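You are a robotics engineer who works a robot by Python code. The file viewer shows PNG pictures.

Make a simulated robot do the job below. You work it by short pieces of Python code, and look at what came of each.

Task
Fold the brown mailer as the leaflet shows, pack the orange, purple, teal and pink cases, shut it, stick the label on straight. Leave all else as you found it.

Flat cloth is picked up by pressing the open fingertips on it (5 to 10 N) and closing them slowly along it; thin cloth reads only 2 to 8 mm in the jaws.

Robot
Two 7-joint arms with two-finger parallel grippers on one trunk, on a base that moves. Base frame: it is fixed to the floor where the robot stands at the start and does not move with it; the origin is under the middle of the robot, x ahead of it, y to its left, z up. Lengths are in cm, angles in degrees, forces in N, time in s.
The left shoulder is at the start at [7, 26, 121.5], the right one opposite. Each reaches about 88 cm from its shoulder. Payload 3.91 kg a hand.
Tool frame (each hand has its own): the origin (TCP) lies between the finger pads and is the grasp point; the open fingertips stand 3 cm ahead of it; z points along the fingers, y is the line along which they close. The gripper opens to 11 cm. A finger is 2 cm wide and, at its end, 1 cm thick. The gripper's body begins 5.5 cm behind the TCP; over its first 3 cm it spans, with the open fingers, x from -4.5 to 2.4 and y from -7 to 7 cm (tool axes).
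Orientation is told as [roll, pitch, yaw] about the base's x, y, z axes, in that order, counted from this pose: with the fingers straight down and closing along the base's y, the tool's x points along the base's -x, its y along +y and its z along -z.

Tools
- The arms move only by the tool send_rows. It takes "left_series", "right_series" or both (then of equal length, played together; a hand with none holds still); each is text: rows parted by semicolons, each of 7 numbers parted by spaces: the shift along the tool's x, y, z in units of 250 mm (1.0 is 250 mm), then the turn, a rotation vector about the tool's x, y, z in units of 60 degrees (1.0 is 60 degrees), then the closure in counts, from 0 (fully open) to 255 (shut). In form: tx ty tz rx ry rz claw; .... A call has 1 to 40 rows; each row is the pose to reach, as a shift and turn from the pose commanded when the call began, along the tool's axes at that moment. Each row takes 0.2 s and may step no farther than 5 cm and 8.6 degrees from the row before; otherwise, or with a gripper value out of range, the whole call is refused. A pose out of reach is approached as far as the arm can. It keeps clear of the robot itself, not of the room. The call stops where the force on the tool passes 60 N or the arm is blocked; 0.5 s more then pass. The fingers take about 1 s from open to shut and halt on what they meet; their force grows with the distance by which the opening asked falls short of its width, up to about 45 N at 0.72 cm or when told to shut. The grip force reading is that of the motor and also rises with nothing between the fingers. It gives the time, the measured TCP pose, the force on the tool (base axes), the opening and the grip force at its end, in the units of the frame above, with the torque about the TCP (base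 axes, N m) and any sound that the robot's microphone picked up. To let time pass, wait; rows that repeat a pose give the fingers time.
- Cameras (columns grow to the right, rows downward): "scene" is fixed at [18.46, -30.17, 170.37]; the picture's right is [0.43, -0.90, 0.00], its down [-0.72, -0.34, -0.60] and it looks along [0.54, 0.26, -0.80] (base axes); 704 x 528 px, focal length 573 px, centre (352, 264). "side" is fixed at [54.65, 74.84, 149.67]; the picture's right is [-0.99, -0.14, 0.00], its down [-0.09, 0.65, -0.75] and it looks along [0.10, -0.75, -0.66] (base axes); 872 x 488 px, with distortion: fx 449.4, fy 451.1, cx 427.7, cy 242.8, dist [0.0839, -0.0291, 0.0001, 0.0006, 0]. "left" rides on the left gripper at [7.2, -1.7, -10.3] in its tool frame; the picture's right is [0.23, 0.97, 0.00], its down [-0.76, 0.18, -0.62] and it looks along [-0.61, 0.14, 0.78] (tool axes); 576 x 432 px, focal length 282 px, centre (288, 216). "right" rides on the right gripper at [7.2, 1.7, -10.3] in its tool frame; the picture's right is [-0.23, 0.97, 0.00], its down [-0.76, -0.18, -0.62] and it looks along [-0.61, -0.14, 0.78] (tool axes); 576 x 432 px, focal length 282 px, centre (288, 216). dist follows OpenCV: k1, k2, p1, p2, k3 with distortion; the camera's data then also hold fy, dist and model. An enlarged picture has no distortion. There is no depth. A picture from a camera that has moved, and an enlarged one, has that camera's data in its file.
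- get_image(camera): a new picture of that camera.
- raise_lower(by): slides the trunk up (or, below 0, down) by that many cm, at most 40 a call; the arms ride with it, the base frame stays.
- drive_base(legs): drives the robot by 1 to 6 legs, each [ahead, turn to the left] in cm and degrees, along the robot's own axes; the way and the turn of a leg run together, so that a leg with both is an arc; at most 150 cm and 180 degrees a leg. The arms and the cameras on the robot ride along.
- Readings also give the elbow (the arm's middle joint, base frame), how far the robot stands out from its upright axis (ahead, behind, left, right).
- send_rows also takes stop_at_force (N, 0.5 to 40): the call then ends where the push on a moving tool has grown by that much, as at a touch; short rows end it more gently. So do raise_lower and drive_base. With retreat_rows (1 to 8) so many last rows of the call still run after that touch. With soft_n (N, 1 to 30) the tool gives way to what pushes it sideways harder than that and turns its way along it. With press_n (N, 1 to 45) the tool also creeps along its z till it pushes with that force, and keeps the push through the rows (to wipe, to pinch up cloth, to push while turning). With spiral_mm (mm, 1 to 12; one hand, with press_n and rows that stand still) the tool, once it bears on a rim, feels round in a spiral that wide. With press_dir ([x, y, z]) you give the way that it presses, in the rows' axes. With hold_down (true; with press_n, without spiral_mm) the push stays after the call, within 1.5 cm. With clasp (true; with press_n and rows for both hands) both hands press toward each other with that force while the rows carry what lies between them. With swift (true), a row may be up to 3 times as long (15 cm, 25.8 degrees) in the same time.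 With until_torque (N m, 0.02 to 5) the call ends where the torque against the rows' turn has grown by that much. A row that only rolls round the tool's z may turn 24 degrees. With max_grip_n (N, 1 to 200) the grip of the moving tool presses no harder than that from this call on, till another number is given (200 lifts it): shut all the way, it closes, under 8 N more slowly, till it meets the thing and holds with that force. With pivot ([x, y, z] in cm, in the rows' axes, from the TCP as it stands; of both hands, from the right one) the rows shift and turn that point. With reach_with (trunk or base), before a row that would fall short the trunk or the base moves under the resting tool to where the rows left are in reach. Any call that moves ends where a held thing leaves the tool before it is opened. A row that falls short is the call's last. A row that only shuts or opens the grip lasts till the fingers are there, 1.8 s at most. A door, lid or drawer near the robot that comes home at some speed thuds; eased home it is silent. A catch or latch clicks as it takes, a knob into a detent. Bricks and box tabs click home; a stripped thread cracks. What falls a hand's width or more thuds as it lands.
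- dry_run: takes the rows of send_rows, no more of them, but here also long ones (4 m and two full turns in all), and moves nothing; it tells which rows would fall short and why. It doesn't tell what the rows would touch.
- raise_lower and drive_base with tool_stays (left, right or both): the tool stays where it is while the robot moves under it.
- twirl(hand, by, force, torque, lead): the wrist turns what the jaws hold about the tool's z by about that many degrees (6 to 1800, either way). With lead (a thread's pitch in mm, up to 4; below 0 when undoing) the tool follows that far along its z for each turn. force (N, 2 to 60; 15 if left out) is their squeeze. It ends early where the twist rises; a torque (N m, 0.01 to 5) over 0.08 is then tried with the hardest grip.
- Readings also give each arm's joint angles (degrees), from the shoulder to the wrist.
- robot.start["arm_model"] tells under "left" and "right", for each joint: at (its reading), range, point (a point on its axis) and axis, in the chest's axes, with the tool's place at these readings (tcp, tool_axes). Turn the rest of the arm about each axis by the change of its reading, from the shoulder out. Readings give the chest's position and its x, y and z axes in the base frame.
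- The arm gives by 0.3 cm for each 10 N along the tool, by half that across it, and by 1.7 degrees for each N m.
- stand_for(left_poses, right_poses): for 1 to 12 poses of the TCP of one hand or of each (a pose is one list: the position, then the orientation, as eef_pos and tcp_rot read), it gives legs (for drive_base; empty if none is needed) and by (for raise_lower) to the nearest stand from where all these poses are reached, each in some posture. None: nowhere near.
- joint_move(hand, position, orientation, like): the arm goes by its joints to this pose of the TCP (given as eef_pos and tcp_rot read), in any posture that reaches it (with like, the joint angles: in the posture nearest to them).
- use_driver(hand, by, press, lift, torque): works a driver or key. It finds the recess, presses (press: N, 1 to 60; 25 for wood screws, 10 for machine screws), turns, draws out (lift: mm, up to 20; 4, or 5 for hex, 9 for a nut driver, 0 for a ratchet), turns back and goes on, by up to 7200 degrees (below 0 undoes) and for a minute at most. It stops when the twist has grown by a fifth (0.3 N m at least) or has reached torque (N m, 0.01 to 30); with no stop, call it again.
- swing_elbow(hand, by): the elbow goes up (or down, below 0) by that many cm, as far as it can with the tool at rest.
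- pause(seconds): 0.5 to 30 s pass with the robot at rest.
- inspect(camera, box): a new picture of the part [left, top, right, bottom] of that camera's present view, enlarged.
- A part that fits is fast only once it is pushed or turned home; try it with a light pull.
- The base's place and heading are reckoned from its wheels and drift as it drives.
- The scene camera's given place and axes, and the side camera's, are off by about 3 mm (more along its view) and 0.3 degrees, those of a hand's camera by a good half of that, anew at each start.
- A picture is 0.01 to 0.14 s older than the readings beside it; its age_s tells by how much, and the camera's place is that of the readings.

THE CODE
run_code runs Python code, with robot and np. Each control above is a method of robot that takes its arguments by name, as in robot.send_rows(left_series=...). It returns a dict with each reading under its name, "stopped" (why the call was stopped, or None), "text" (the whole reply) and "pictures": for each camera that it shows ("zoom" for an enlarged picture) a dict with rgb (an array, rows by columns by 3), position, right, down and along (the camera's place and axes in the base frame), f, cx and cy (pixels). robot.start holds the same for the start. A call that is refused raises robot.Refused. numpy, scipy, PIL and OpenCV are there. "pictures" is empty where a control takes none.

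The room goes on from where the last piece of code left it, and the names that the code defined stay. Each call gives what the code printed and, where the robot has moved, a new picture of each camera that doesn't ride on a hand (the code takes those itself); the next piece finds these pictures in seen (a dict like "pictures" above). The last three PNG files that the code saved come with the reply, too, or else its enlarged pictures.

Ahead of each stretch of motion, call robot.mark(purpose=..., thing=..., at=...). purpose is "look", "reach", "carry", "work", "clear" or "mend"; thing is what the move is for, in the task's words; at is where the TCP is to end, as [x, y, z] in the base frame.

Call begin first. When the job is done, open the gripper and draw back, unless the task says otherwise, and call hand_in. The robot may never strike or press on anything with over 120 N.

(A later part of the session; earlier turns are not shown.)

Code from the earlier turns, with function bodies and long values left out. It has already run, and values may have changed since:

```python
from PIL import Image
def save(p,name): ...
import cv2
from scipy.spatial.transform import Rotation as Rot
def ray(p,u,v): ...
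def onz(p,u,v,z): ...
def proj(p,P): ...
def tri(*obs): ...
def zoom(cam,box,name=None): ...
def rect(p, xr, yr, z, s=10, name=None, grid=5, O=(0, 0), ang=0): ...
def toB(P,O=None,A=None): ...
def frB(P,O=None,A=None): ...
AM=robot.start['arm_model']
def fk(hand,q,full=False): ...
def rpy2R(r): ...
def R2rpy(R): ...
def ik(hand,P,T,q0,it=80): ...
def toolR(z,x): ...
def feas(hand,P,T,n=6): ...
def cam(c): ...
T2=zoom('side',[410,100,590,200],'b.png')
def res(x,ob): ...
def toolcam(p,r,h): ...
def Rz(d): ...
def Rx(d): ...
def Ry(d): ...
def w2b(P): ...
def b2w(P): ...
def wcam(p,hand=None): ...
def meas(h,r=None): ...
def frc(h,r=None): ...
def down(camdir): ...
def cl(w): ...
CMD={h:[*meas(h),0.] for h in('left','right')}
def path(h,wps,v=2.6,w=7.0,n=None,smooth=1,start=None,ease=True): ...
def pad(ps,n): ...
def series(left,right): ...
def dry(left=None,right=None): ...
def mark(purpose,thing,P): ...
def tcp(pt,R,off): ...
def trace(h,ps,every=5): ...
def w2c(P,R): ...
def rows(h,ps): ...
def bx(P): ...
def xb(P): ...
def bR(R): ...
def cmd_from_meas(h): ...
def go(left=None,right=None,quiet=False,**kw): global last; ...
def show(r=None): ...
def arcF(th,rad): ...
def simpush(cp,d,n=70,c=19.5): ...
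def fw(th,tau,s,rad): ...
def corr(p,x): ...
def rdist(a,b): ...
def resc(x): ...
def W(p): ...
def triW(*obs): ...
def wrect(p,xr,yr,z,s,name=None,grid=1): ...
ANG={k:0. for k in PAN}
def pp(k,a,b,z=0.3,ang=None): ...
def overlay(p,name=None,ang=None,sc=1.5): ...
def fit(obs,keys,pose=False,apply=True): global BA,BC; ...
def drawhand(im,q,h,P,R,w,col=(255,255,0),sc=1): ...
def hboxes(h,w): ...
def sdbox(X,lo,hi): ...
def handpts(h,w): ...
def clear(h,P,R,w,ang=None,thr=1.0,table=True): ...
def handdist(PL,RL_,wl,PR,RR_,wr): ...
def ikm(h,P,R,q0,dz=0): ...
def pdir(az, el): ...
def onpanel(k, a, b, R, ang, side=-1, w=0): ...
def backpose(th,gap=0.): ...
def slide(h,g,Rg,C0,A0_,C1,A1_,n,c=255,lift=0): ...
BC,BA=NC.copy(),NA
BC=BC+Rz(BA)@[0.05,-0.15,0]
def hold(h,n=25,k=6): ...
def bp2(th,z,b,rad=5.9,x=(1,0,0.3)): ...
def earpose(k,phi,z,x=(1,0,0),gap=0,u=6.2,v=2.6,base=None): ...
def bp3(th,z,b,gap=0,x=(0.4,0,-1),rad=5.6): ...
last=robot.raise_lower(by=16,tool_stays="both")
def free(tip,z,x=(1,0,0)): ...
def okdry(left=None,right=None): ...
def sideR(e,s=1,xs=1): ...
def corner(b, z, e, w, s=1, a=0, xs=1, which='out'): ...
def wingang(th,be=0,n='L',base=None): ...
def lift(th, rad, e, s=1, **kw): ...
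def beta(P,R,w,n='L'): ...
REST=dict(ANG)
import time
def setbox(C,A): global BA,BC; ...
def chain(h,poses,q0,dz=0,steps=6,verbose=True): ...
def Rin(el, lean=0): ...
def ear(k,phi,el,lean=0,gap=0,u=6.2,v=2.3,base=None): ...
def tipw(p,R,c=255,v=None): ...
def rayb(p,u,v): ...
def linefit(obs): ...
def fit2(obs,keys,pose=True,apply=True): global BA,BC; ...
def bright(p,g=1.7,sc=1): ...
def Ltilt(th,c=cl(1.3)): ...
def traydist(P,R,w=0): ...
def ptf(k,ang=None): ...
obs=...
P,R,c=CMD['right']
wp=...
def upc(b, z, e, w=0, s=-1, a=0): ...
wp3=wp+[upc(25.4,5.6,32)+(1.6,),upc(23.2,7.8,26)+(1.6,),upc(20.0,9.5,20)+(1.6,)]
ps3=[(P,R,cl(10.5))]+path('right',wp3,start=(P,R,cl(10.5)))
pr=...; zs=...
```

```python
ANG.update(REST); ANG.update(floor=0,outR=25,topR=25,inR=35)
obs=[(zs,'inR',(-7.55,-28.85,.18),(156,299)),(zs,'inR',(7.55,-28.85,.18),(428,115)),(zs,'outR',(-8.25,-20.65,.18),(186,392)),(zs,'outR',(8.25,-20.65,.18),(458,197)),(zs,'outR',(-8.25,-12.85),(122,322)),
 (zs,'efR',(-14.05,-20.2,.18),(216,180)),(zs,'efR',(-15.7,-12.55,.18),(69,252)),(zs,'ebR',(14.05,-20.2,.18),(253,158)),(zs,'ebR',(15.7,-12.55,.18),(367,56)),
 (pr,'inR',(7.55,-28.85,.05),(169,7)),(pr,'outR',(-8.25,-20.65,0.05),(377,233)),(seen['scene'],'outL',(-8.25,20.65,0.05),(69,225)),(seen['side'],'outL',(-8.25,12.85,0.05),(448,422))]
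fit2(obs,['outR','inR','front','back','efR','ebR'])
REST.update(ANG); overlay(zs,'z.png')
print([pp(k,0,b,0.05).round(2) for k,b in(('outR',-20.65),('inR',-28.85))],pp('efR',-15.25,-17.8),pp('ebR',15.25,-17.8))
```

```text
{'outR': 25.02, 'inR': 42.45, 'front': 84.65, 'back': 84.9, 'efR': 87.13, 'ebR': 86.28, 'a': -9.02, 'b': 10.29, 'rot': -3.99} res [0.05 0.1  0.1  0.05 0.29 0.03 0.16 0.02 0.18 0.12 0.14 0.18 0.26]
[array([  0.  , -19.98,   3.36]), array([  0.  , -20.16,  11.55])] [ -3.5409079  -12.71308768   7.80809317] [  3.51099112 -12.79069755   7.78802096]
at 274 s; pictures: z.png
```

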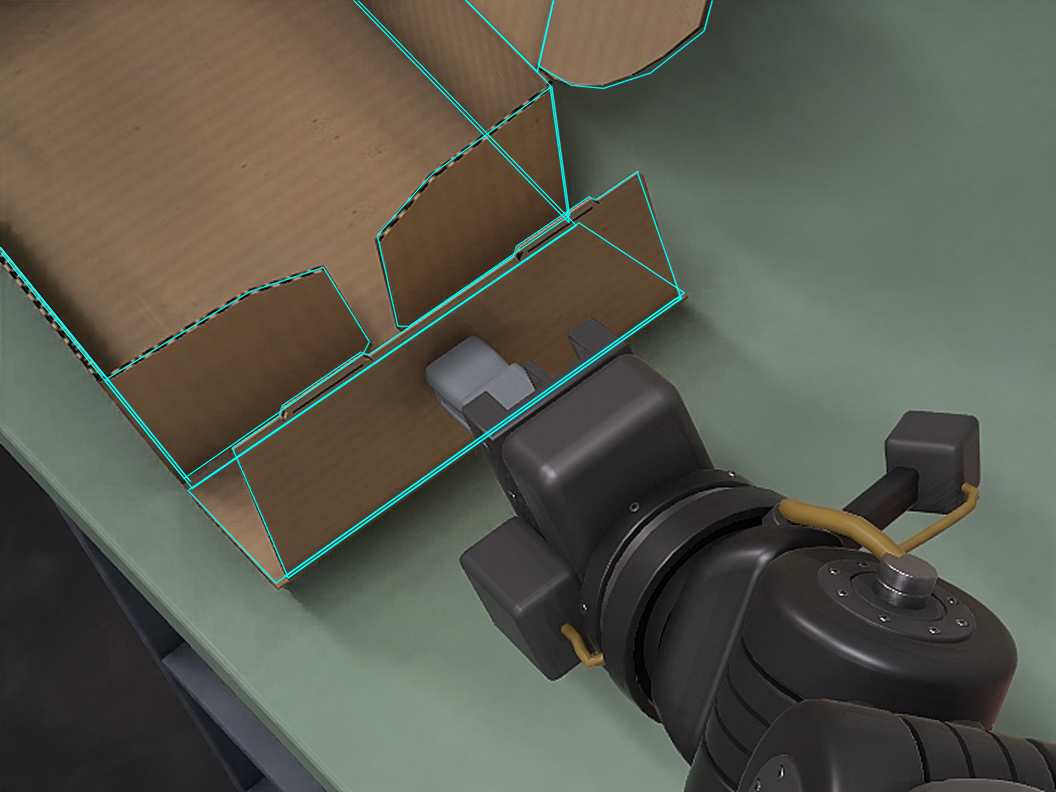

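```python
aR=-0.3
wpE=[upc(18.4,10.3,20,3.6,a=aR)+(0.6,),upc(16.8,11.0,20,6.6,a=aR)+(0.6,),corner(17.3,4.1,20,6.6,-1,aR),corner(14.9,4.9,24,6.7,-1,aR),corner(13.15,5,33,6.8,-1,aR),corner(13.1,5,55,6.8,-1,aR),corner(13.1,5,75,6.3,-1,aR)]
psE=path('right',wpE,v=1.4,w=6)
for P_,R_,c_ in psE: print(xb(P_+3*R_[:,2]).round(1),round(11*(1-c_/255),1),{k:v for k,v in clear('right',P_,R_,11*(1-c_/255),REST,2.5).items() if k in('lid','flR','table','back','front')},traydist(P_,R_,6.6),handdist(*CMD['left'][:2],1.4,P_,R_,6.6))
if okdry(None,psE):
    mark('work','brown mailer: right side wall',psE[-1][0])
    r=go(None,psE,stop_at_force=9)
    pr=cam('right'); an=wingang(90,110,'R'); overlay(pr,'r.png',an)
```

```text
[ -0.1 -20.1   8.4] 0.4 {} (7.7, 9.0) 24.9
[ -0.2 -19.9   8.1] 1.6 {} (7.5, 9.0) 24.6
[ -0.3 -19.4   7.8] 3.2 {} (7.4, 8.9) 24.2
[ -0.3 -19.    7.4] 4.6 {} (7.2, 8.7) 23.8
[ -0.3 -18.4   7.2] 6.0 {} (7.1, 8.7) 23.2
[ -0.3 -17.4   7.1] 6.6 {} (7.5, 9.0) 22.2
[ -0.3 -16.2   7.3] 6.6 {} (8.0, 9.5) 21.0
[ -0.3 -14.9   7.6] 6.6 {} (9.7, 11.0) 19.5
[ -0.3 -13.6   7.9] 6.7 {} (11.4, 12.6) 18.1
[ -0.3 -12.4   7.9] 6.8 {} (14.2, 15.1) 16.6
[ -0.3 -11.5   7.8] 6.8 {} (17.0, 17.5) 15.4
[ -0.3 -11.    7.5] 6.8 {} (19.8, 19.6) 14.5
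[ -0.3 -10.7   7.3] 6.8 {} (22.2, 21.0) 14.0
[ -0.3 -10.5   7.1] 6.8 {} (24.0, 22.4) 13.5
[ -0.3 -10.3   6.8] 6.7 {} (25.4, 23.8) 13.1
[ -0.3 -10.2   6.4] 6.6 {} (26.8, 25.0) 12.9
[ -0.3 -10.1   6.1] 6.4 {} (28.0, 25.8) 12.7
[ -0.3 -10.1   5.9] 6.3 {} (28.8, 26.4) 12.6
[ -0.3 -10.1   5.8] 6.3 {} (29.0, 26.7) 12.4
left box [-1.   12.52  4.02] err [-0.14 -0.17  0.42] rerr [-0.6  1.3  0.6] F [ 0.8 -0.4 14.6] T [-0.1   0.95  0.03] w 1.36 gf 1.5 q [76, 31, -124, 113, -52, -47, -19]
right box [ -0.4  -10.9    8.92] err [-0.1  -0.06  0.21] rerr [ 0.3 -0.6 -0.1] F [-0.1  1.4  1.4] T [0.11 0.01 0.02] w 6.28 gf 0.7 q [81, 8, -115, 100, -50, -15, 2]
t 280.4 chest z 137.71 stopped:  []
at 280 s; pictures: scene, side, r.png
```

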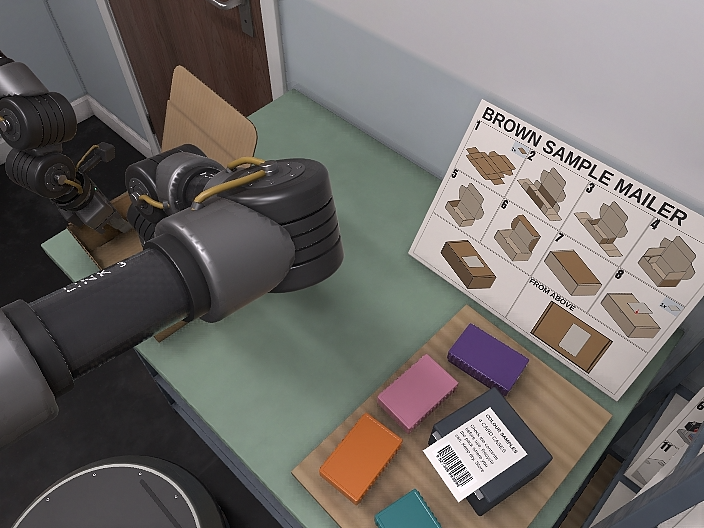

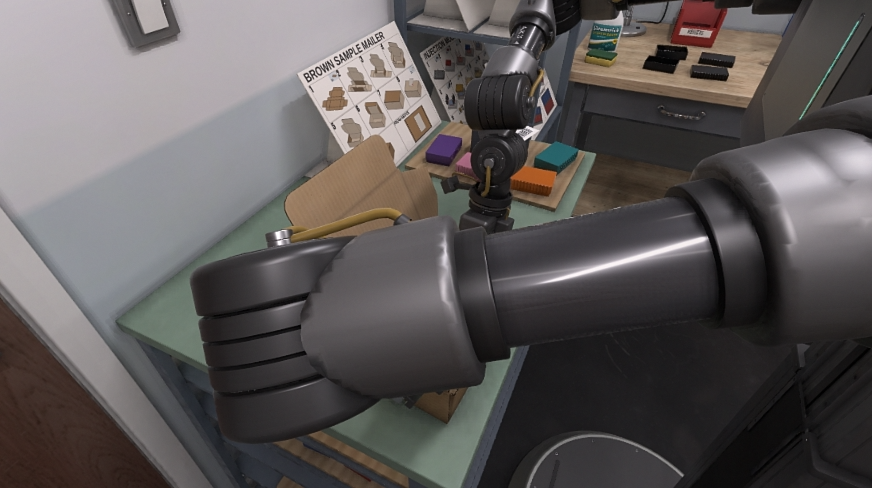

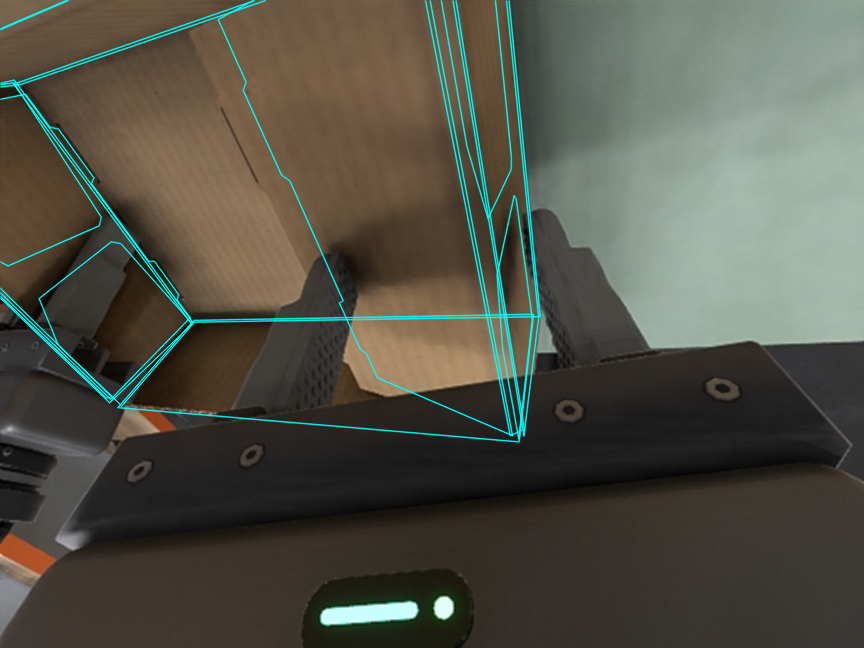

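```python
CMD['right'][0]=CMD['right'][0]+[0,0,0.2]
def Rlock(p,ro): return Rx(-ro)@Ry(-p)@sideR(90,-1)
wpF=[tipw((0,-10.25,4.9),Rlock(4,0),cl(5.6)),tipw((0.6,-10.8,3.9),Rlock(11,0),cl(4.5)),tipw((1.2,-11.65,2.9),Rlock(18,2),cl(3.0)),tipw((1.6,-12.55,2.0),Rlock(22,5),cl(1.8)),tipw((1.65,-12.75,1.85),Rlock(22,5),cl(1.3))]
psF=path('right',wpF,v=0.6,w=6); psF=pad(psF,len(psF)+1)
for P_,R_,c_ in psF: print(xb(P_+3*R_[:,2]).round(2),round(11*(1-c_/255),1),{k:v for k,v in clear('right',P_,R_,11*(1-c_/255),REST,2.5).items() if k in('lid','flR','table','back','front')},handdist(*CMD['left'][:2],1.4,P_,R_,4))
if okdry(None,psF):
    mark('work','brown mailer: right inner wall',psF[-1][0])
    r=go(None,psF,stop_at_force=12)
    pr=cam('right'); an=wingang(90,180,'R'); overlay(pr,'r.png',an); pl=cam('left'); save(pl,'l.png')
```

```text
[ -0.27 -10.05   5.86] 6.2 {} 12.6
[ -0.19 -10.11   5.56] 6.0 {} 11.9
[ -0.08 -10.22   5.18] 5.8 {} 11.2
[  0.08 -10.4    4.76] 5.5 {} 10.7
[  0.35 -10.57   4.32] 5.0 {} 10.9
[  0.62 -10.84   3.87] 4.4 {} 11.2
[  0.87 -11.19   3.44] 3.8 {} 11.4
[  1.12 -11.54   3.03] 3.2 {} 11.5
[  1.32 -11.93   2.62] 2.6 {'table': 2.1} 11.6
[  1.5  -12.31   2.25] 2.1 {'table': 1.7} 11.7
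[  1.61 -12.6    1.99] 1.6 {'table': 1.4} 11.8
[  1.65 -12.75   1.85] 1.3 {'table': 1.3} 11.9
[  1.65 -12.75   1.85] 1.3 {'table': 1.3} 11.9
left box [-0.83 12.65  4.12] err [ 0.04 -0.05  0.52] rerr [-0.8  1.7  0.7] F [2.3 2.7 3.6] T [-0.18  0.42 -0.09] w 1.37 gf 1.7 q [76, 31, -124, 113, -52, -46, -19]
right box [  0.08 -11.57   6.01] err [-0.01 -0.05  0.09] rerr [0. 0. 0.] F [ 0.4 -3.6  3.2] T [0.81 0.01 0.11] w 2.38 gf 16.7 q [81, -9, -125, 97, -66, -30, 21]
t 283.1 chest z 137.55 stopped: stopped in row 10 (right hand): the force on the tool changed by as much as was asked; the commanded pose now  []
at 283 s; pictures: scene, side, r.png, l.png
```

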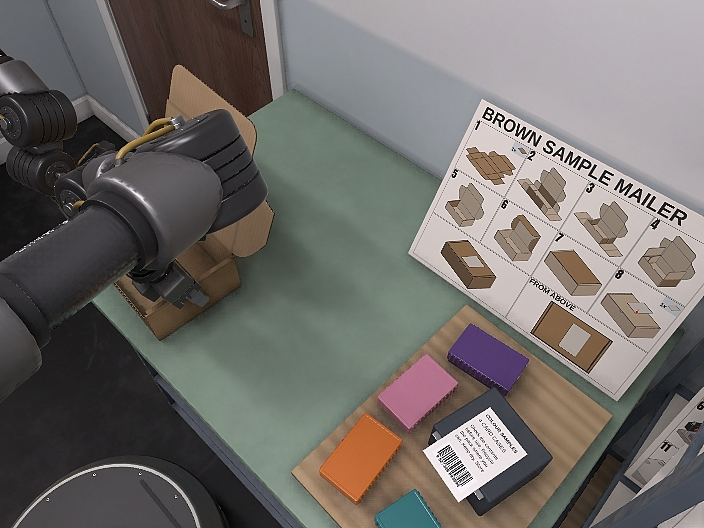

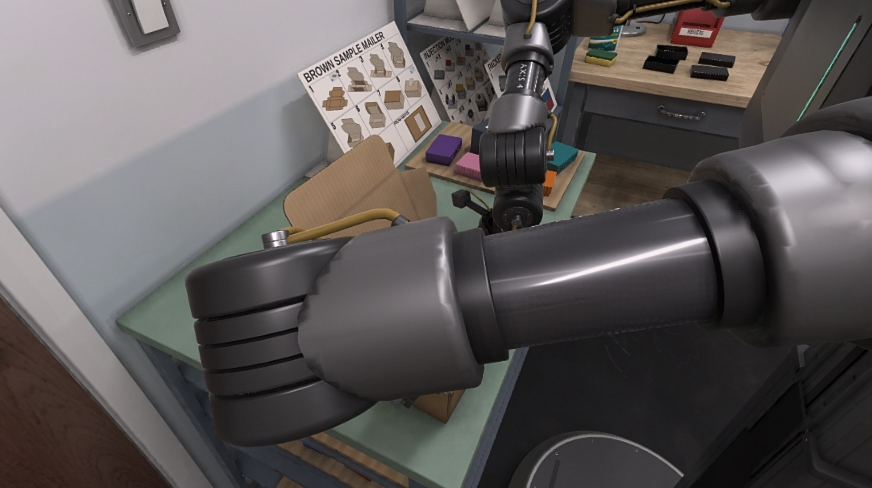

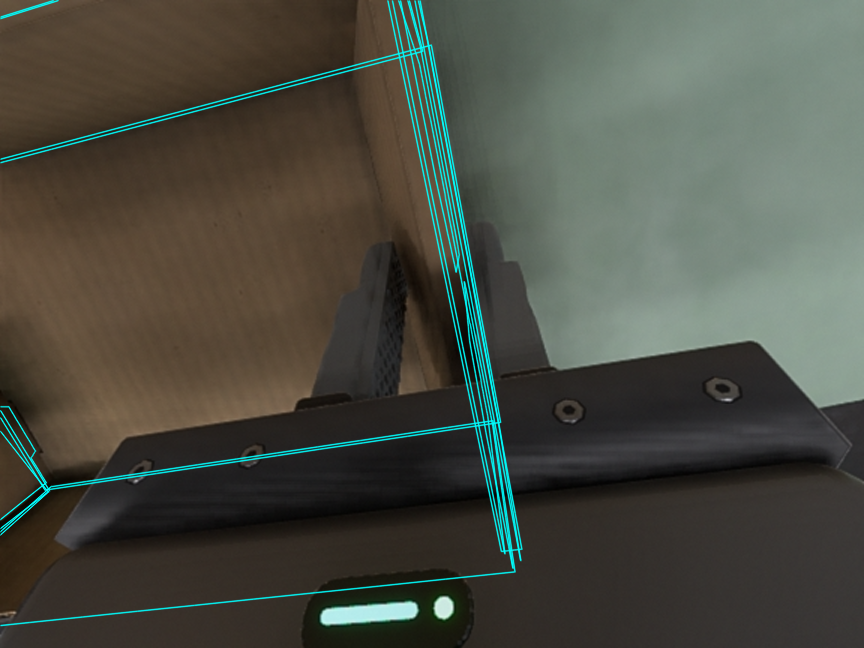

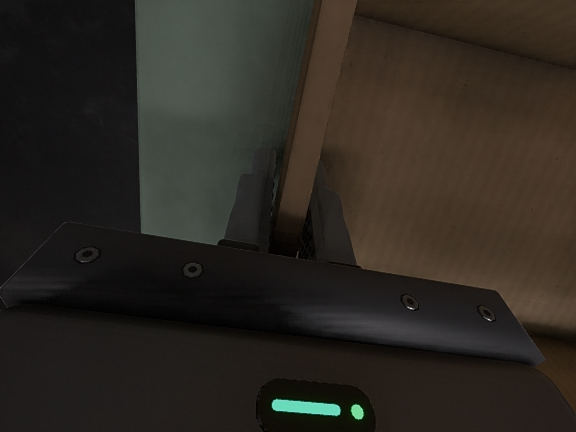

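```python
CMD['left'][0]=cmd_from_meas('left')
z1=zoom('right',[180,0,380,150]); Image.fromarray(cv2.resize(bright(z1,2.0)['rgb'],None,fx=1.7,fy=1.7,interpolation=cv2.INTER_CUBIC)).save('z1.png')
zs=zoom('scene',[135,245,255,345]); Image.fromarray(cv2.resize(bright(zs,1.6)['rgb'],None,fx=1.5,fy=1.5,interpolation=cv2.INTER_CUBIC)).save('z.png')
print(CMD['right'][2], 11*(1-CMD['right'][2]/255)); print(r['stopped'])
```

```text
224.86363636363637 1.2999999999999998
stopped in row 10 (right hand): the force on the tool changed by as much as was asked; the commanded pose now lies on the row's line, as far along as the tool got
at 283 s; pictures: z1.png, z.png
```

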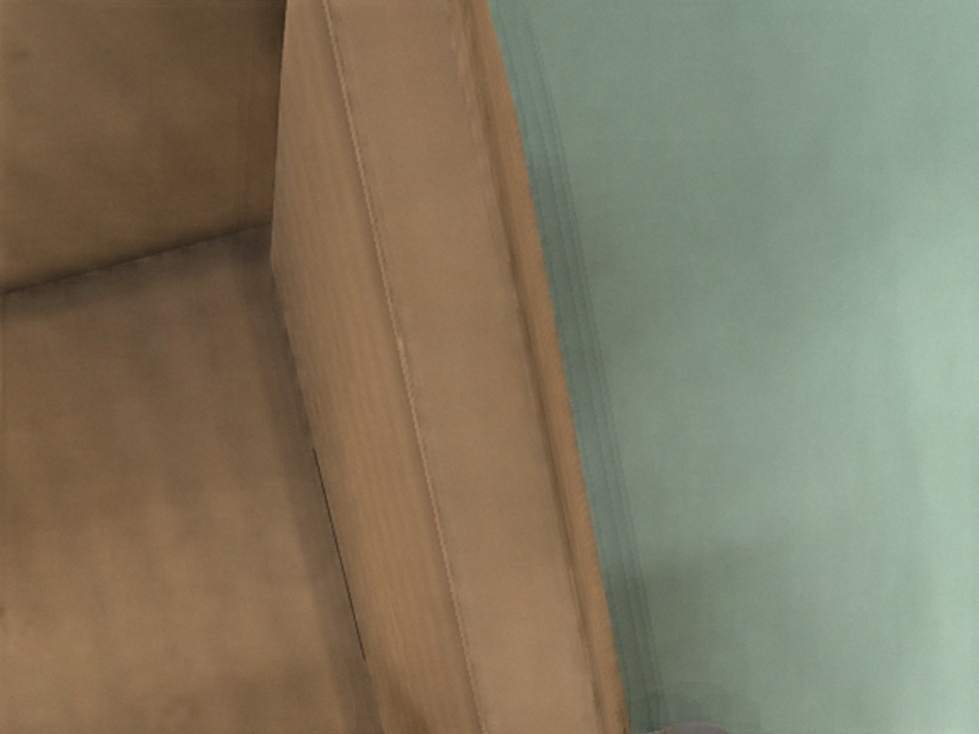

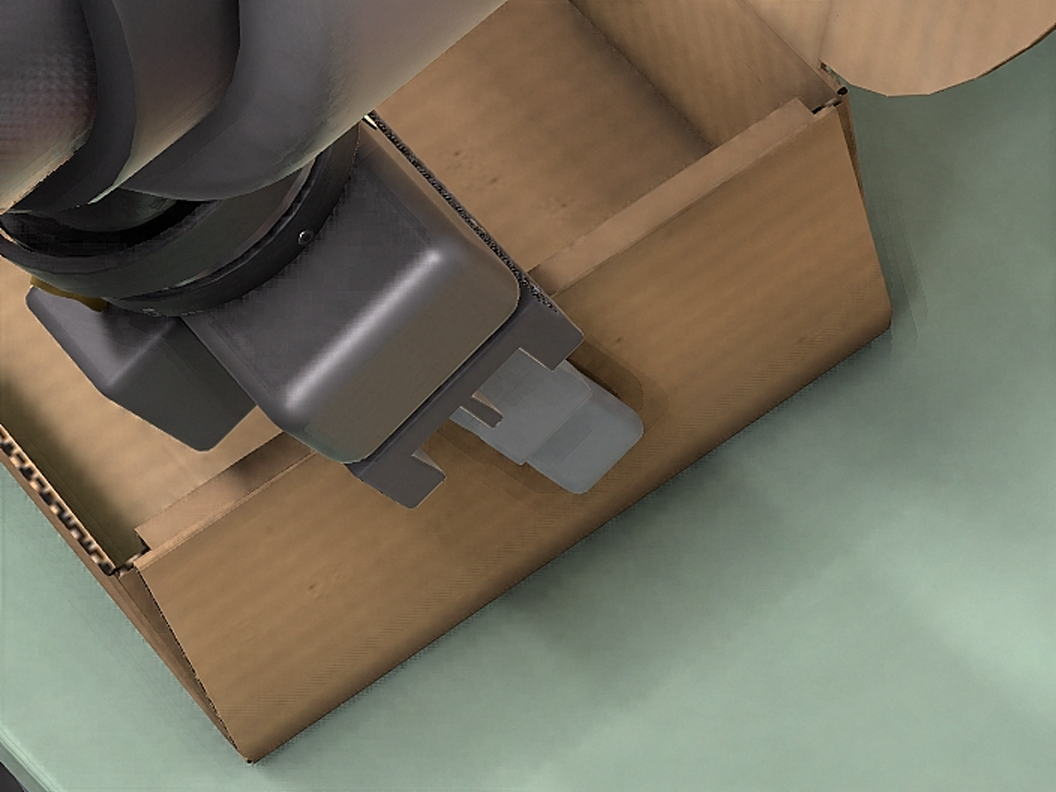

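```python
CMD['right'][2]=cl(2.2)
wpF=[tipw((1.45,-12.5,3.7),Rlock(22,5),cl(1.4),0.25),tipw((1.65,-12.68,1.9),Rlock(22,5),cl(1.35),0.6)]
psF=path('right',wpF,w=6,smooth=0,ease=False); psF=pad(psF,len(psF)+1)
psL=path('left',[(CMD['left'][0]-[0,0,0.3],None,None)],n=3)
for P_,R_,c_ in psF: print(xb(P_+3*R_[:,2]).round(2),round(11*(1-c_/255),2))
if okdry(psL,psF):
    r=go(psL,psF)
    pr=cam('right'); an=wingang(90,180,'R'); overlay(pr,'r.png',an)
```

```text
[  1.17 -11.8    3.25] 1.99
[  1.27 -12.04   3.4 ] 1.79
[  1.36 -12.28   3.56] 1.58
[  1.46 -12.51   3.64] 1.4
[  1.52 -12.56   3.06] 1.38
[  1.59 -12.62   2.48] 1.37
[  1.65 -12.68   1.9 ] 1.35
[  1.65 -12.68   1.9 ] 1.35
left box [-0.85 12.76  4.07] err [0.01 0.15 0.34] rerr [-0.8  1.7  1. ] F [ 0.9 -0.  10.1] T [0.   0.58 0.17] w 1.37 gf 1.5 q [76, 31, -124, 112, -53, -46, -19]
right box [  0.39 -12.29   5.09] err [-0.12  0.15  0.42] rerr [-1.3  0.1 -0.1] F [-0.8  1.1  7. ] T [0.38 0.03 0.15] w 1.51 gf 6.0 q [80, -12, -127, 93, -70, -30, 23]
t 284.8 chest z 137.61 stopped:  ['heard: click, click']
at 285 s; pictures: scene, side, r.png
```

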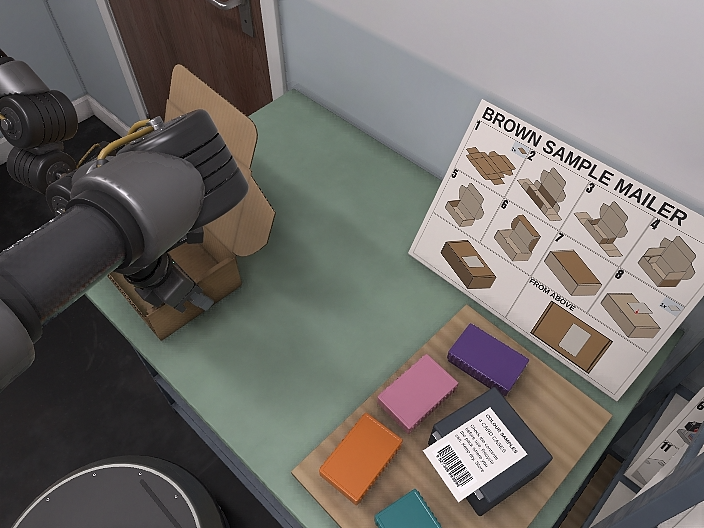

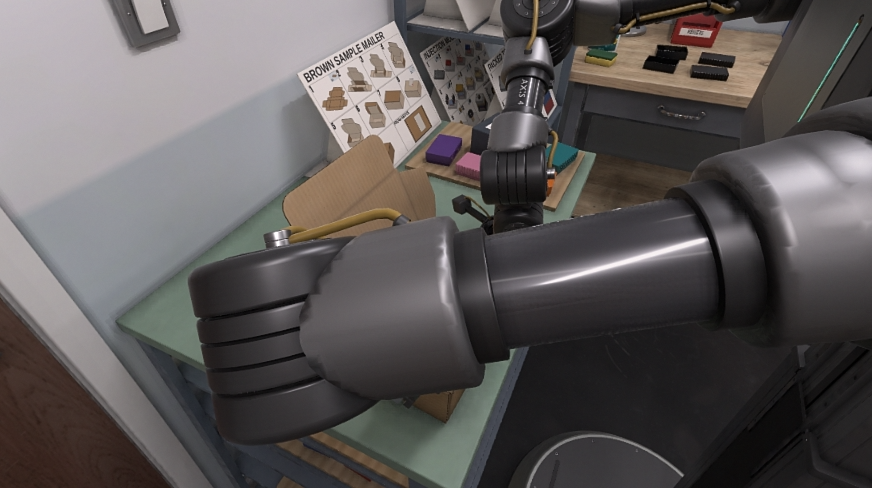

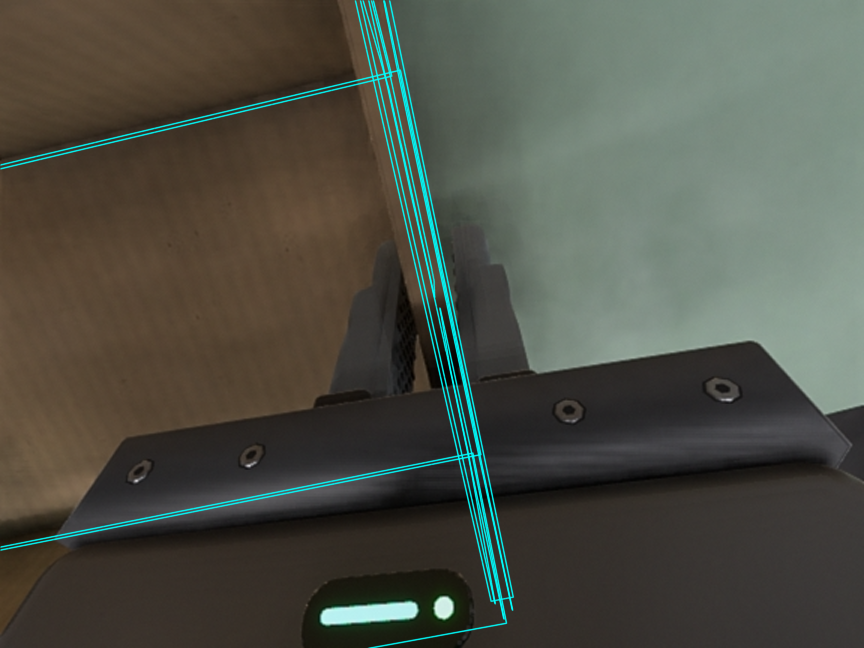

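```python
REST.update(outR=90,topR=90,inR=90,efR=90,ebR=90,efL=90,ebL=90,outL=90,topL=90,inL=90,floor=0); ANG.update(REST)
zl=zoom('scene',[400,95,704,400]); Image.fromarray(cv2.resize(np.asarray(zl['rgb']),None,fx=1.7,fy=1.7,interpolation=cv2.INTER_CUBIC)).save('zl.png')
zt=zoom('scene',[300,318,580,528]); Image.fromarray(cv2.resize(np.asarray(zt['rgb']),None,fx=2,fy=2,interpolation=cv2.INTER_CUBIC)).save('zt.png')
Image.fromarray(cv2.resize(np.asarray(T2['rgb']),None,fx=1.5,fy=1.5,interpolation=cv2.INTER_CUBIC)).save('t2.png')
```

```text
at 285 s; pictures: zl.png, zt.png, t2.png
```

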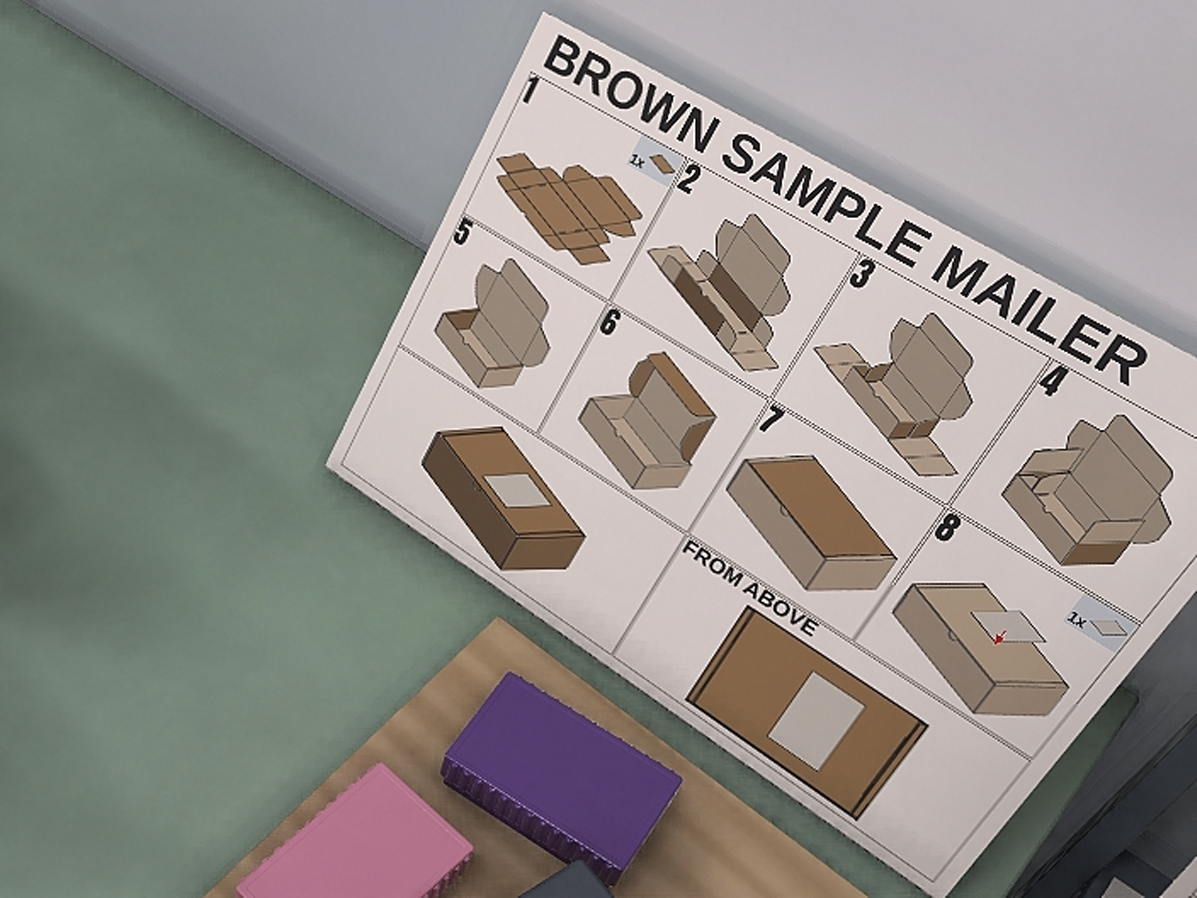

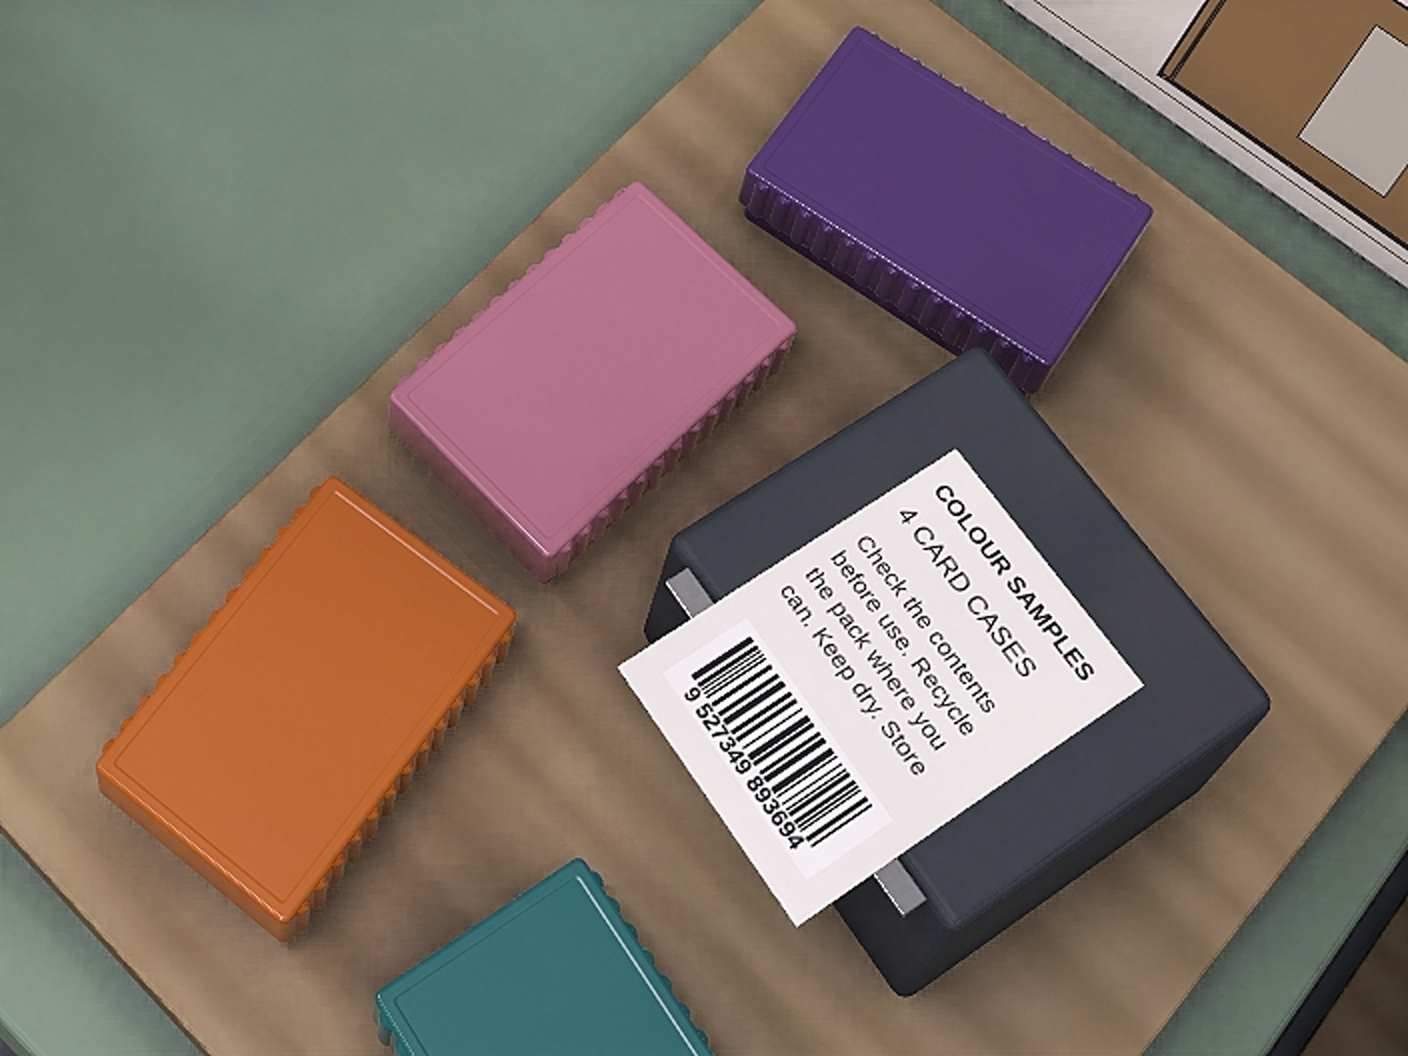

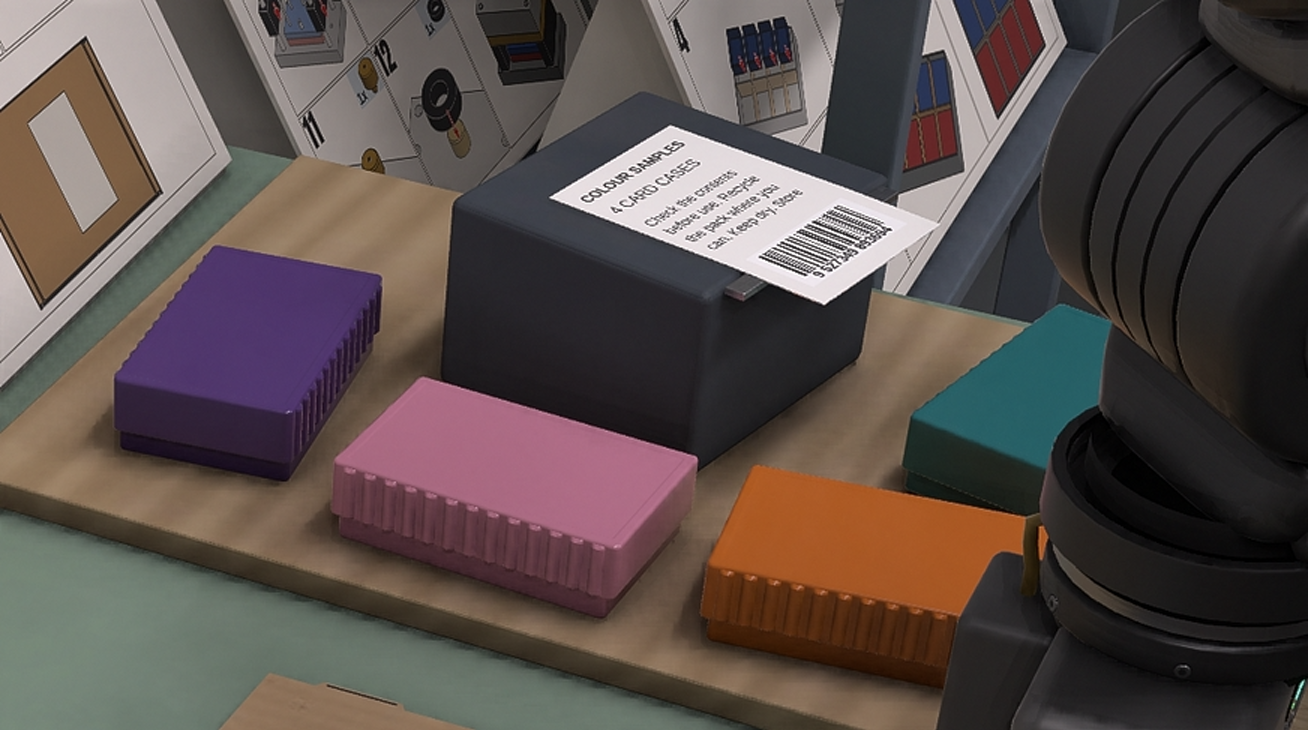

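```python
def t2(a,b): 
    X=triW((zt,a[0]/2,a[1]/2),(T2,b[0]/1.5,b[1]/1.5)); return X
pts={'purple':[((856,26),(115,376)),((1154,211),(214,245)),((1052,368),(383,274)),((746,171),(293,414))],
'pink':[((638,180),(333,461)),((799,326),(422,377)),((551,559),(697,458)),((389,400),(616,551))],
'orange':[((332,476),(707,564)),((518,614),(756,464))],'teal':[((580,857),(906,421))],
'disp':[((676,535),(705,297)),((976,346),(453,205)),((1271,703),(641,92)),((953,930),(895,192))],
'label':[((956,449),(550,197)),((1144,686),(670,126)),((797,926),(938,226)),((618,666),(824,304))]}
for k,v in pts.items():
    print(k,[t2(*x) for x in v])
```

```text
purple [(array([ 17.89, -37.93,   4.12]), [0.01, 0.01]), (array([ 18.97, -48.48,   3.94]), [0.02, 0.02]), (array([ 12.41, -49.16,   3.99]), [0.02, 0.02]), (array([ 11.33, -38.55,   4.  ]), [0.03, 0.03])]
pink [(array([  8.81, -36.31,   4.  ]), [0.01, 0.01]), (array([  8.29, -42.89,   3.98]), [0.05, 0.05]), (array([ -2.23, -42.09,   3.89]), [0.01, 0.01]), (array([ -1.74, -35.5 ,   3.82]), [0.06, 0.06])]
orange [(array([ -4.7 , -35.9 ,   3.94]), [0.03, 0.03]), (array([ -4.16, -42.47,   3.99]), [0.03, 0.03])]
teal [(array([ -7.9 , -47.92,   3.69]), [0.03, 0.03])]
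disp [(array([ -0.97, -44.94,   8.33]), [0.04, 0.04]), (array([  9.28, -47.62,   8.18]), [0.01, 0.01]), (array([  6.28, -59.05,   8.2 ]), [0.0, 0.0]), (array([ -4.19, -56.32,   7.81]), [0.21, 0.21])]
label [(array([  6.18, -49.03,   8.54]), [0.02, 0.02]), (array([  4.25, -56.4 ,   8.43]), [0.01, 0.01]), (array([ -6.72, -53.43,   8.28]), [0.02, 0.02]), (array([ -4.81, -46.06,   8.42]), [0.01, 0.01])]
at 285 s; pictures: none, as the robot has not moved
```

```python
Z=3.95
oz=lambda u,v: onz(W(zt),u/2,v/2,Z)[:2]
def rectfit(c):
    c=np.array(c); e=[c[1]-c[0],c[2]-c[1],c[3]-c[2],c[0]-c[3]]; L=[np.linalg.norm(x) for x in e]; i=int(L[1]>L[0]); d=e[i]-e[i+2]
    return c.mean(0).round(2),round(float((np.degrees(np.arctan2(d[1],d[0]))+90)%180-90),1),np.round(L,2)
CASE={}
for k,c in {'purple':[(856,26),(1154,211),(1052,368),(746,171)],'pink':[(638,180),(799,326),(551,559),(389,400)],'orange':[(332,476),(518,614),(286,925),(96,769)]}.items():
    CASE[k]=rectfit([oz(*p) for p in c]); print(k,CASE[k])
A_,B_,C_=oz(376,997),oz(580,857),oz(712,1056); print(A_,B_,C_,np.linalg.norm(B_-A_))
u=(B_-A_)/np.linalg.norm(B_-A_); n_=np.array([u[1],-u[0]]); print(np.degrees(np.arctan2(n_[1],n_[0])),np.degrees(np.arctan2(*(C_-B_)[::-1])))
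CASE['teal']=(((A_+B_)/2+5.28*n_).round(2),round(float(np.degrees(np.arctan2(n_[1],n_[0]))),1),None); print(CASE['teal'])
for top,bot in(((11.33,-38.55),(288,479)),((-1.74,-35.5),(605,617)),((-0.97,-44.94),(697,468))):
    o,d=ray(W(T2),bot[0]/1.5,bot[1]/1.5); t=((np.array(top)-o[:2])@d[:2])/(d[:2]@d[:2]); print('bottom z',(o+t*d).round(2))
# leaflet plane
for uv in((328,466),(545,12),(935,897)):
    print(onz(W(zl),uv[0]/1.7,uv[1]/1.7,0.3).round(1))
print(triW((seen['scene'],482,99),(seen['side'],298,71)))
```

```text
purple (array([ 15.19, -43.52]), -84.6, array([10.64,  6.53, 10.67,  6.61]))
pink (array([  3.27, -39.21]), -4.1, array([ 6.6 , 10.64,  6.58, 10.72]))
orange (array([ -9.71, -39.67]), 5.3, array([ 6.58, 10.62,  6.56, 10.62]))
[-14.38473256 -46.34574766] [ -8.0107323  -47.94999596] [ -9.48763219 -53.58556125] 6.572784178716124
-104.12713977994588 -104.68513157373017
(array([-12.49, -52.27]), -104.1, None)
bottom z [ 11.39 -38.52   1.35]
bottom z [ -1.58 -35.45   1.24]
bottom z [ -1.46 -45.07   1.65]
[ 24.4 -19.9   0.3]
[70.8 -3.1  0.3]
[ 24.5 -61.5   0.3]
(array([ 38.88, -20.08,  26.93]), [0.09, 0.09])
at 285 s; pictures: none, as the robot has not moved
```

```python
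qR=np.array(last['right_joint angles']); qL=np.array(last['left_joint angles'])
def lidang(psi,fl=None,tuck=None,base=None):
    a=dict(REST if base is None else base); a['lid']=180-psi-a['back']
    if fl is not None: a['flL'],a['flR']=fl
    if tuck is not None: a['tuck']=tuck
    return a
def flapgrip(n,an,s=10.3,d=5.3,kap=0,xs=1,back=0):
    sg=1 if n=='L' else -1; Rr,t=ptf('fl'+n,an)
    z=np.array([-np.cos(np.radians(kap)),-sg*np.sin(np.radians(kap)),0]); R=Rr@toolR(z,(0,sg*xs,0))
    tip=Rr@[15.9+s,sg*(11.75+d),0.18]+t
    return bx(tip-(3+back)*R[:,2]),bR(R)
print('psi now',180-REST['back']-REST['lid'])
for xs in(1,-1):
  for n,h,q in(('L','left',qL),('R','right',qR)):
    f0=-55 if n=='L' else 0; seq=[('cur',*CMD[h][:2])]
    for psi,f in((114,f0),(105,f0/2+20),(95,60),(85,92),(65,92),(42,92)):
        seq.append((f'{n} xs{xs} psi{psi} f{f}',*flapgrip(n,lidang(psi,(f,f)),xs=xs)))
    chain(h,seq,q)
seq=[('cur',*CMD['right'][:2])]
for k,hd in(('orange',0),('purple',360),('teal',360),('pink',0)):
    c,hh,_=CASE[k]; seq.append((k,np.array([*c,4.75]),down(hh+hd))); seq.append(('box',bx((0,4.8 if k in('orange','teal') else -4.8,4)),bR(down(0))))
chain('right',seq,qR)
```

```text
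psi now 113.61952810406969
cur True 26 [69, 34, -113, 112, -58, -51, -24]
L xs1 psi114 f-55 False 11 [92, 5, -136, 47, -72, 40, -24]
L xs1 psi105 f-7.5 False 2 [100, 16, -131, 66, -70, 35, 36]
L xs1 psi95 f60 True 16 [104, 29, -122, 102, -65, 12, 126]
L xs1 psi85 f92 True 1 [99, 32, -115, 116, -68, -6, 171]
L xs1 psi65 f92 False 0 [92, 35, -105, 120, -76, -13, 172]
L xs1 psi42 f92 False 8 [59, 42, -104, 136, -59, -89, 159]
cur True 13 [78, -10, -124, 93, -71, -33, 21]
R xs1 psi114 f0 True 2 [97, -12, -145, 46, -60, 63, 65]
R xs1 psi105 f20.0 True 9 [101, 0, -124, 73, -63, 34, 97]
R xs1 psi95 f60 True 18 [101, 3, -116, 93, -64, 15, 154]
R xs1 psi85 f92 False 0 [92, 4, -101, 96, -78, 1, 172]
R xs1 psi65 f92 False 999 [92, 4, -101, 96, -78, 1, 172]
R xs1 psi42 f92 False 3 [46, 9, -100, 118, -8, -112, 111]
cur True 26 [69, 34, -113, 112, -58, -51, -24]
L xs-1 psi114 f-55 False 2 [95, 9, -145, 53, -52, 52, -164]
L xs-1 psi105 f-7.5 False 3 [101, 16, -133, 66, -67, 36, -143]
L xs-1 psi95 f60 True 16 [105, 29, -125, 102, -63, 12, -53]
L xs-1 psi85 f92 True 21 [103, 30, -120, 117, -63, -5, -9]
L xs-1 psi65 f92 True 10 [97, 30, -126, 134, -64, -42, 8]
L xs-1 psi42 f92 False 6 [65, 41, -113, 136, -53, -89, -20]
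cur True 13 [78, -10, -124, 93, -71, -33, 21]
R xs-1 psi114 f0 True 3 [96, -12, -144, 45, -62, 63, -117]
R xs-1 psi105 f20.0 True 10 [101, 0, -125, 73, -62, 35, -82]
R xs-1 psi95 f60 True 22 [103, 2, -120, 94, -59, 17, -24]
R xs-1 psi85 f92 True 20 [103, -3, -117, 103, -62, 2, 20]
R xs-1 psi65 f92 True 8 [101, -15, -124, 116, -70, -24, 46]
R xs-1 psi42 f92 False 0 [98, -23, -129, 117, -76, -31, 59]
cur True 13 [78, -10, -124, 93, -71, -33, 21]
orange True 18 [77, 52, -114, 100, -57, -14, -50]
box False 9 [75, -14, -115, 69, -65, -6, -3]
purple False 9 [76, 16, -120, 33, -59, 19, 8]
box True 11 [74, -12, -113, 71, -66, -9, -2]
teal True 23 [71, 66, -108, 92, -55, -8, 38]
box False 13 [76, -10, -116, 75, -64, -8, 17]
pink True 9 [78, 36, -113, 67, -58, 2, -53]
box True 10 [75, -13, -116, 71, -64, -7, 0]
at 285 s; pictures: none, as the robot has not moved
```

```python
t0=time.time(); ikm('right',bx((0,4.8,4)),bR(down(0)),qR); print(time.time()-t0)
```

```text
0.09579110145568848
at 285 s; pictures: none, as the robot has not moved
```

```python
def rodr(ax,an):
    K=np.zeros(ax.shape[:-1]+(3,3)); K[...,0,1]=-ax[...,2];K[...,0,2]=ax[...,1];K[...,1,0]=ax[...,2];K[...,1,2]=-ax[...,0];K[...,2,0]=-ax[...,1];K[...,2,1]=ax[...,0]
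    return np.eye(3)+np.sin(an)[:,None,None]*K+(1-np.cos(an))[:,None,None]*(K@K)
def fkb(h,q):
    m=AM[h]; N=len(q); R=np.tile(np.eye(3),(N,1,1)); t=np.zeros((N,3)); pts=[];axs=[]
    for i in range(7):
        p=R@np.array(m['point'][i])+t; a=np.array(m['axis'][i],float); ax=R@(a/np.linalg.norm(a)); pts.append(p);axs.append(ax)
        Ri=rodr(ax,np.radians(q[:,i]-m['at'][i])); R=Ri@R; t=np.einsum('nij,nj->ni',Ri,t-p)+p
    return R@np.array(m['tcp'])+t,R@np.array(m['tool_axes']).T,np.stack(pts,1),np.stack(axs,1)
def ikb(h,poses,dz=0,ns=24,seed=0,it=45,q0=None):
    rng=np.array(AM[h]['range']); rs=np.random.RandomState(seed); n=len(poses)
    PT=[w2c(np.array(P)-[0,0,dz],R) for P,R in poses]; P=np.repeat([x[0] for x in PT],ns,0); T=np.repeat([x[1] for x in PT],ns,0)
    q=np.array([75,25,-105,90,-40,0,0.])+rs.uniform(-1,1,(n*ns,7))*[40,40,35,40,40,60,160]
    for k in range(it):
        p,t,pts,axs=fkb(h,q); e=np.c_[(P-p)/20,Rot.from_matrix(T@t.transpose(0,2,1)).as_rotvec()]
        J=np.concatenate([np.cross(axs,p[:,None]-pts)/20,axs],2).transpose(0,2,1)
        Jp=J.transpose(0,2,1)@np.linalg.inv(J@J.transpose(0,2,1)+1e-3*np.eye(6))
        g=np.exp(np.clip(-(q-rng[:,0])/10,-30,2))-np.exp(np.clip(-(rng[:,1]-q)/10,-30,2)); g=g/(np.abs(g).max(1,keepdims=True)+1e-6)*(4 if k<it-10 else 0)
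        dq=np.degrees(np.einsum('nij,nj->ni',Jp,e))+g-np.einsum('nij,nj->ni',Jp,np.einsum('nij,nj->ni',J,g))
        dq*=np.minimum(1,25/(np.abs(dq).max(1,keepdims=True)+1e-9)); q=q+dq
    err=np.linalg.norm(e,axis=1); mg=np.minimum(q-rng[:,0],rng[:,1]-q).min(1); mg[(err>5e-3)|(q[:,2]>-30)]=-99
    mg=mg.reshape(n,ns); i=mg.argmax(1); return mg.max(1).round().astype(int),q.reshape(n,ns,7)[np.arange(n),i].round().astype(int)
BC0,BA0=BC.copy(),BA
def lidposes(n,xs):
    f0=-55 if n=='L' else 0
    return [flapgrip(n,lidang(psi,(f,f)),xs=xs) for psi,f in((114,f0),(105,f0/2+20),(95,60),(85,92),(65,92),(50,92),(42,92))]
def packposes():
    o=[]
    for k in('orange','purple','teal','pink'):
        c,hh,_=CASE[k]; o.append((np.array([*c,4.75]),down(hh)))
    return o+[(bx((0,4.8,4)),bR(down(0))),(bx((0,4.8,15)),bR(down(0))),(bx((0,-4.8,4)),bR(down(0)))]
for C in((-9,10.3),(-9,4),(-9,0)):
    setbox(C,-4)
    for dz in(0,-8,-16):
        print(C,dz,'pack',ikb('right',packposes(),dz)[0])
        for xs in(1,-1): print('    xs',xs,'L',ikb('left',lidposes('L',xs),dz)[0],'R',ikb('right',lidposes('R',xs),dz)[0])
setbox(BC0,BA0)
```

```text
(-9, 10.3) 0 pack [ 28 -99  30  28  -6  -3  12]
    xs 1 L [-26  15  21   3   3   7   8] R [ 3 22 18 15  8  3  3]
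    xs -1 L [-26  15  21  23  10   7   9] R [ 3 22 25 21  9  3  3]
(-9, 10.3) -8 pack [22 -7 21 24 -3 -2 12]
    xs 1 L [-25  12  20   0   3  -4  -2] R [ 4 21 16 17  9 -6 -8]
    xs -1 L [-25  11  20  22   3  -4  -2] R [ 4 21 25 22 10 -6 -7]
(-9, 10.3) -16 pack [17  1 12 20 -2 -2 13]
    xs 1 L [-28   8  18  -1   0 -10 -11] R [ -1  19  16  17  13  -2 -12]
    xs -1 L [-28   7  18  22   1 -11 -12] R [ -1  20  25  22  14  -2 -12]
(-9, 4) 0 pack [ 28 -99  30  28   6   6  20]
    xs 1 L [-25  16  22  -4  12   9  11] R [ 9 21 20 12 15  5  5]
    xs -1 L [-25  16  23  24  12   9  11] R [ 8 21 25 25 15  5  5]
(-9, 4) -8 pack [22 -7 21 24  7  7 20]
    xs 1 L [-23  14  22  -2   6  -1   0] R [ 9 20 18 14 13 -4 -4]
    xs -1 L [-23  14  22  24   6   0   0] R [ 7 20 26 26 13 -4 -4]
(-9, 4) -16 pack [17  1 12 20  8  8 20]
    xs 1 L [-25  10  21  -2   3  -8 -10] R [ 1 18 18 14 10  1 -9]
    xs -1 L [-25   9  21  25   3  -8  -9] R [  1  19  25  27  10   1 -11]
(-9, 0) 0 pack [ 28 -99  30  28  12  12  24]
    xs 1 L [-26  17  23   0  15  12  13] R [10 21 22  9 15  8  7]
    xs -1 L [-26  16  24  25  15  12  13] R [ 9 21 24 24 15  8  7]
(-9, 0) -8 pack [22 -7 21 24 13 13 24]
    xs 1 L [-23  15  23   2   9   3   3] R [ 9 19 21 11  8 -1  1]
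    xs -1 L [-23  15  24  25   9   3   3] R [ 8 19 24 26  8 -1 -1]
(-9, 0) -16 pack [17  1 12 20 13 14 25]
    xs 1 L [-24  11  22   2   6  -5  -7] R [ 2 17 21 11  6 -4 -7]
    xs -1 L [-24  10  23  26   6  -5  -6] R [ 1 17 24 26  6 -5 -7]
at 285 s; pictures: none, as the robot has not moved
```

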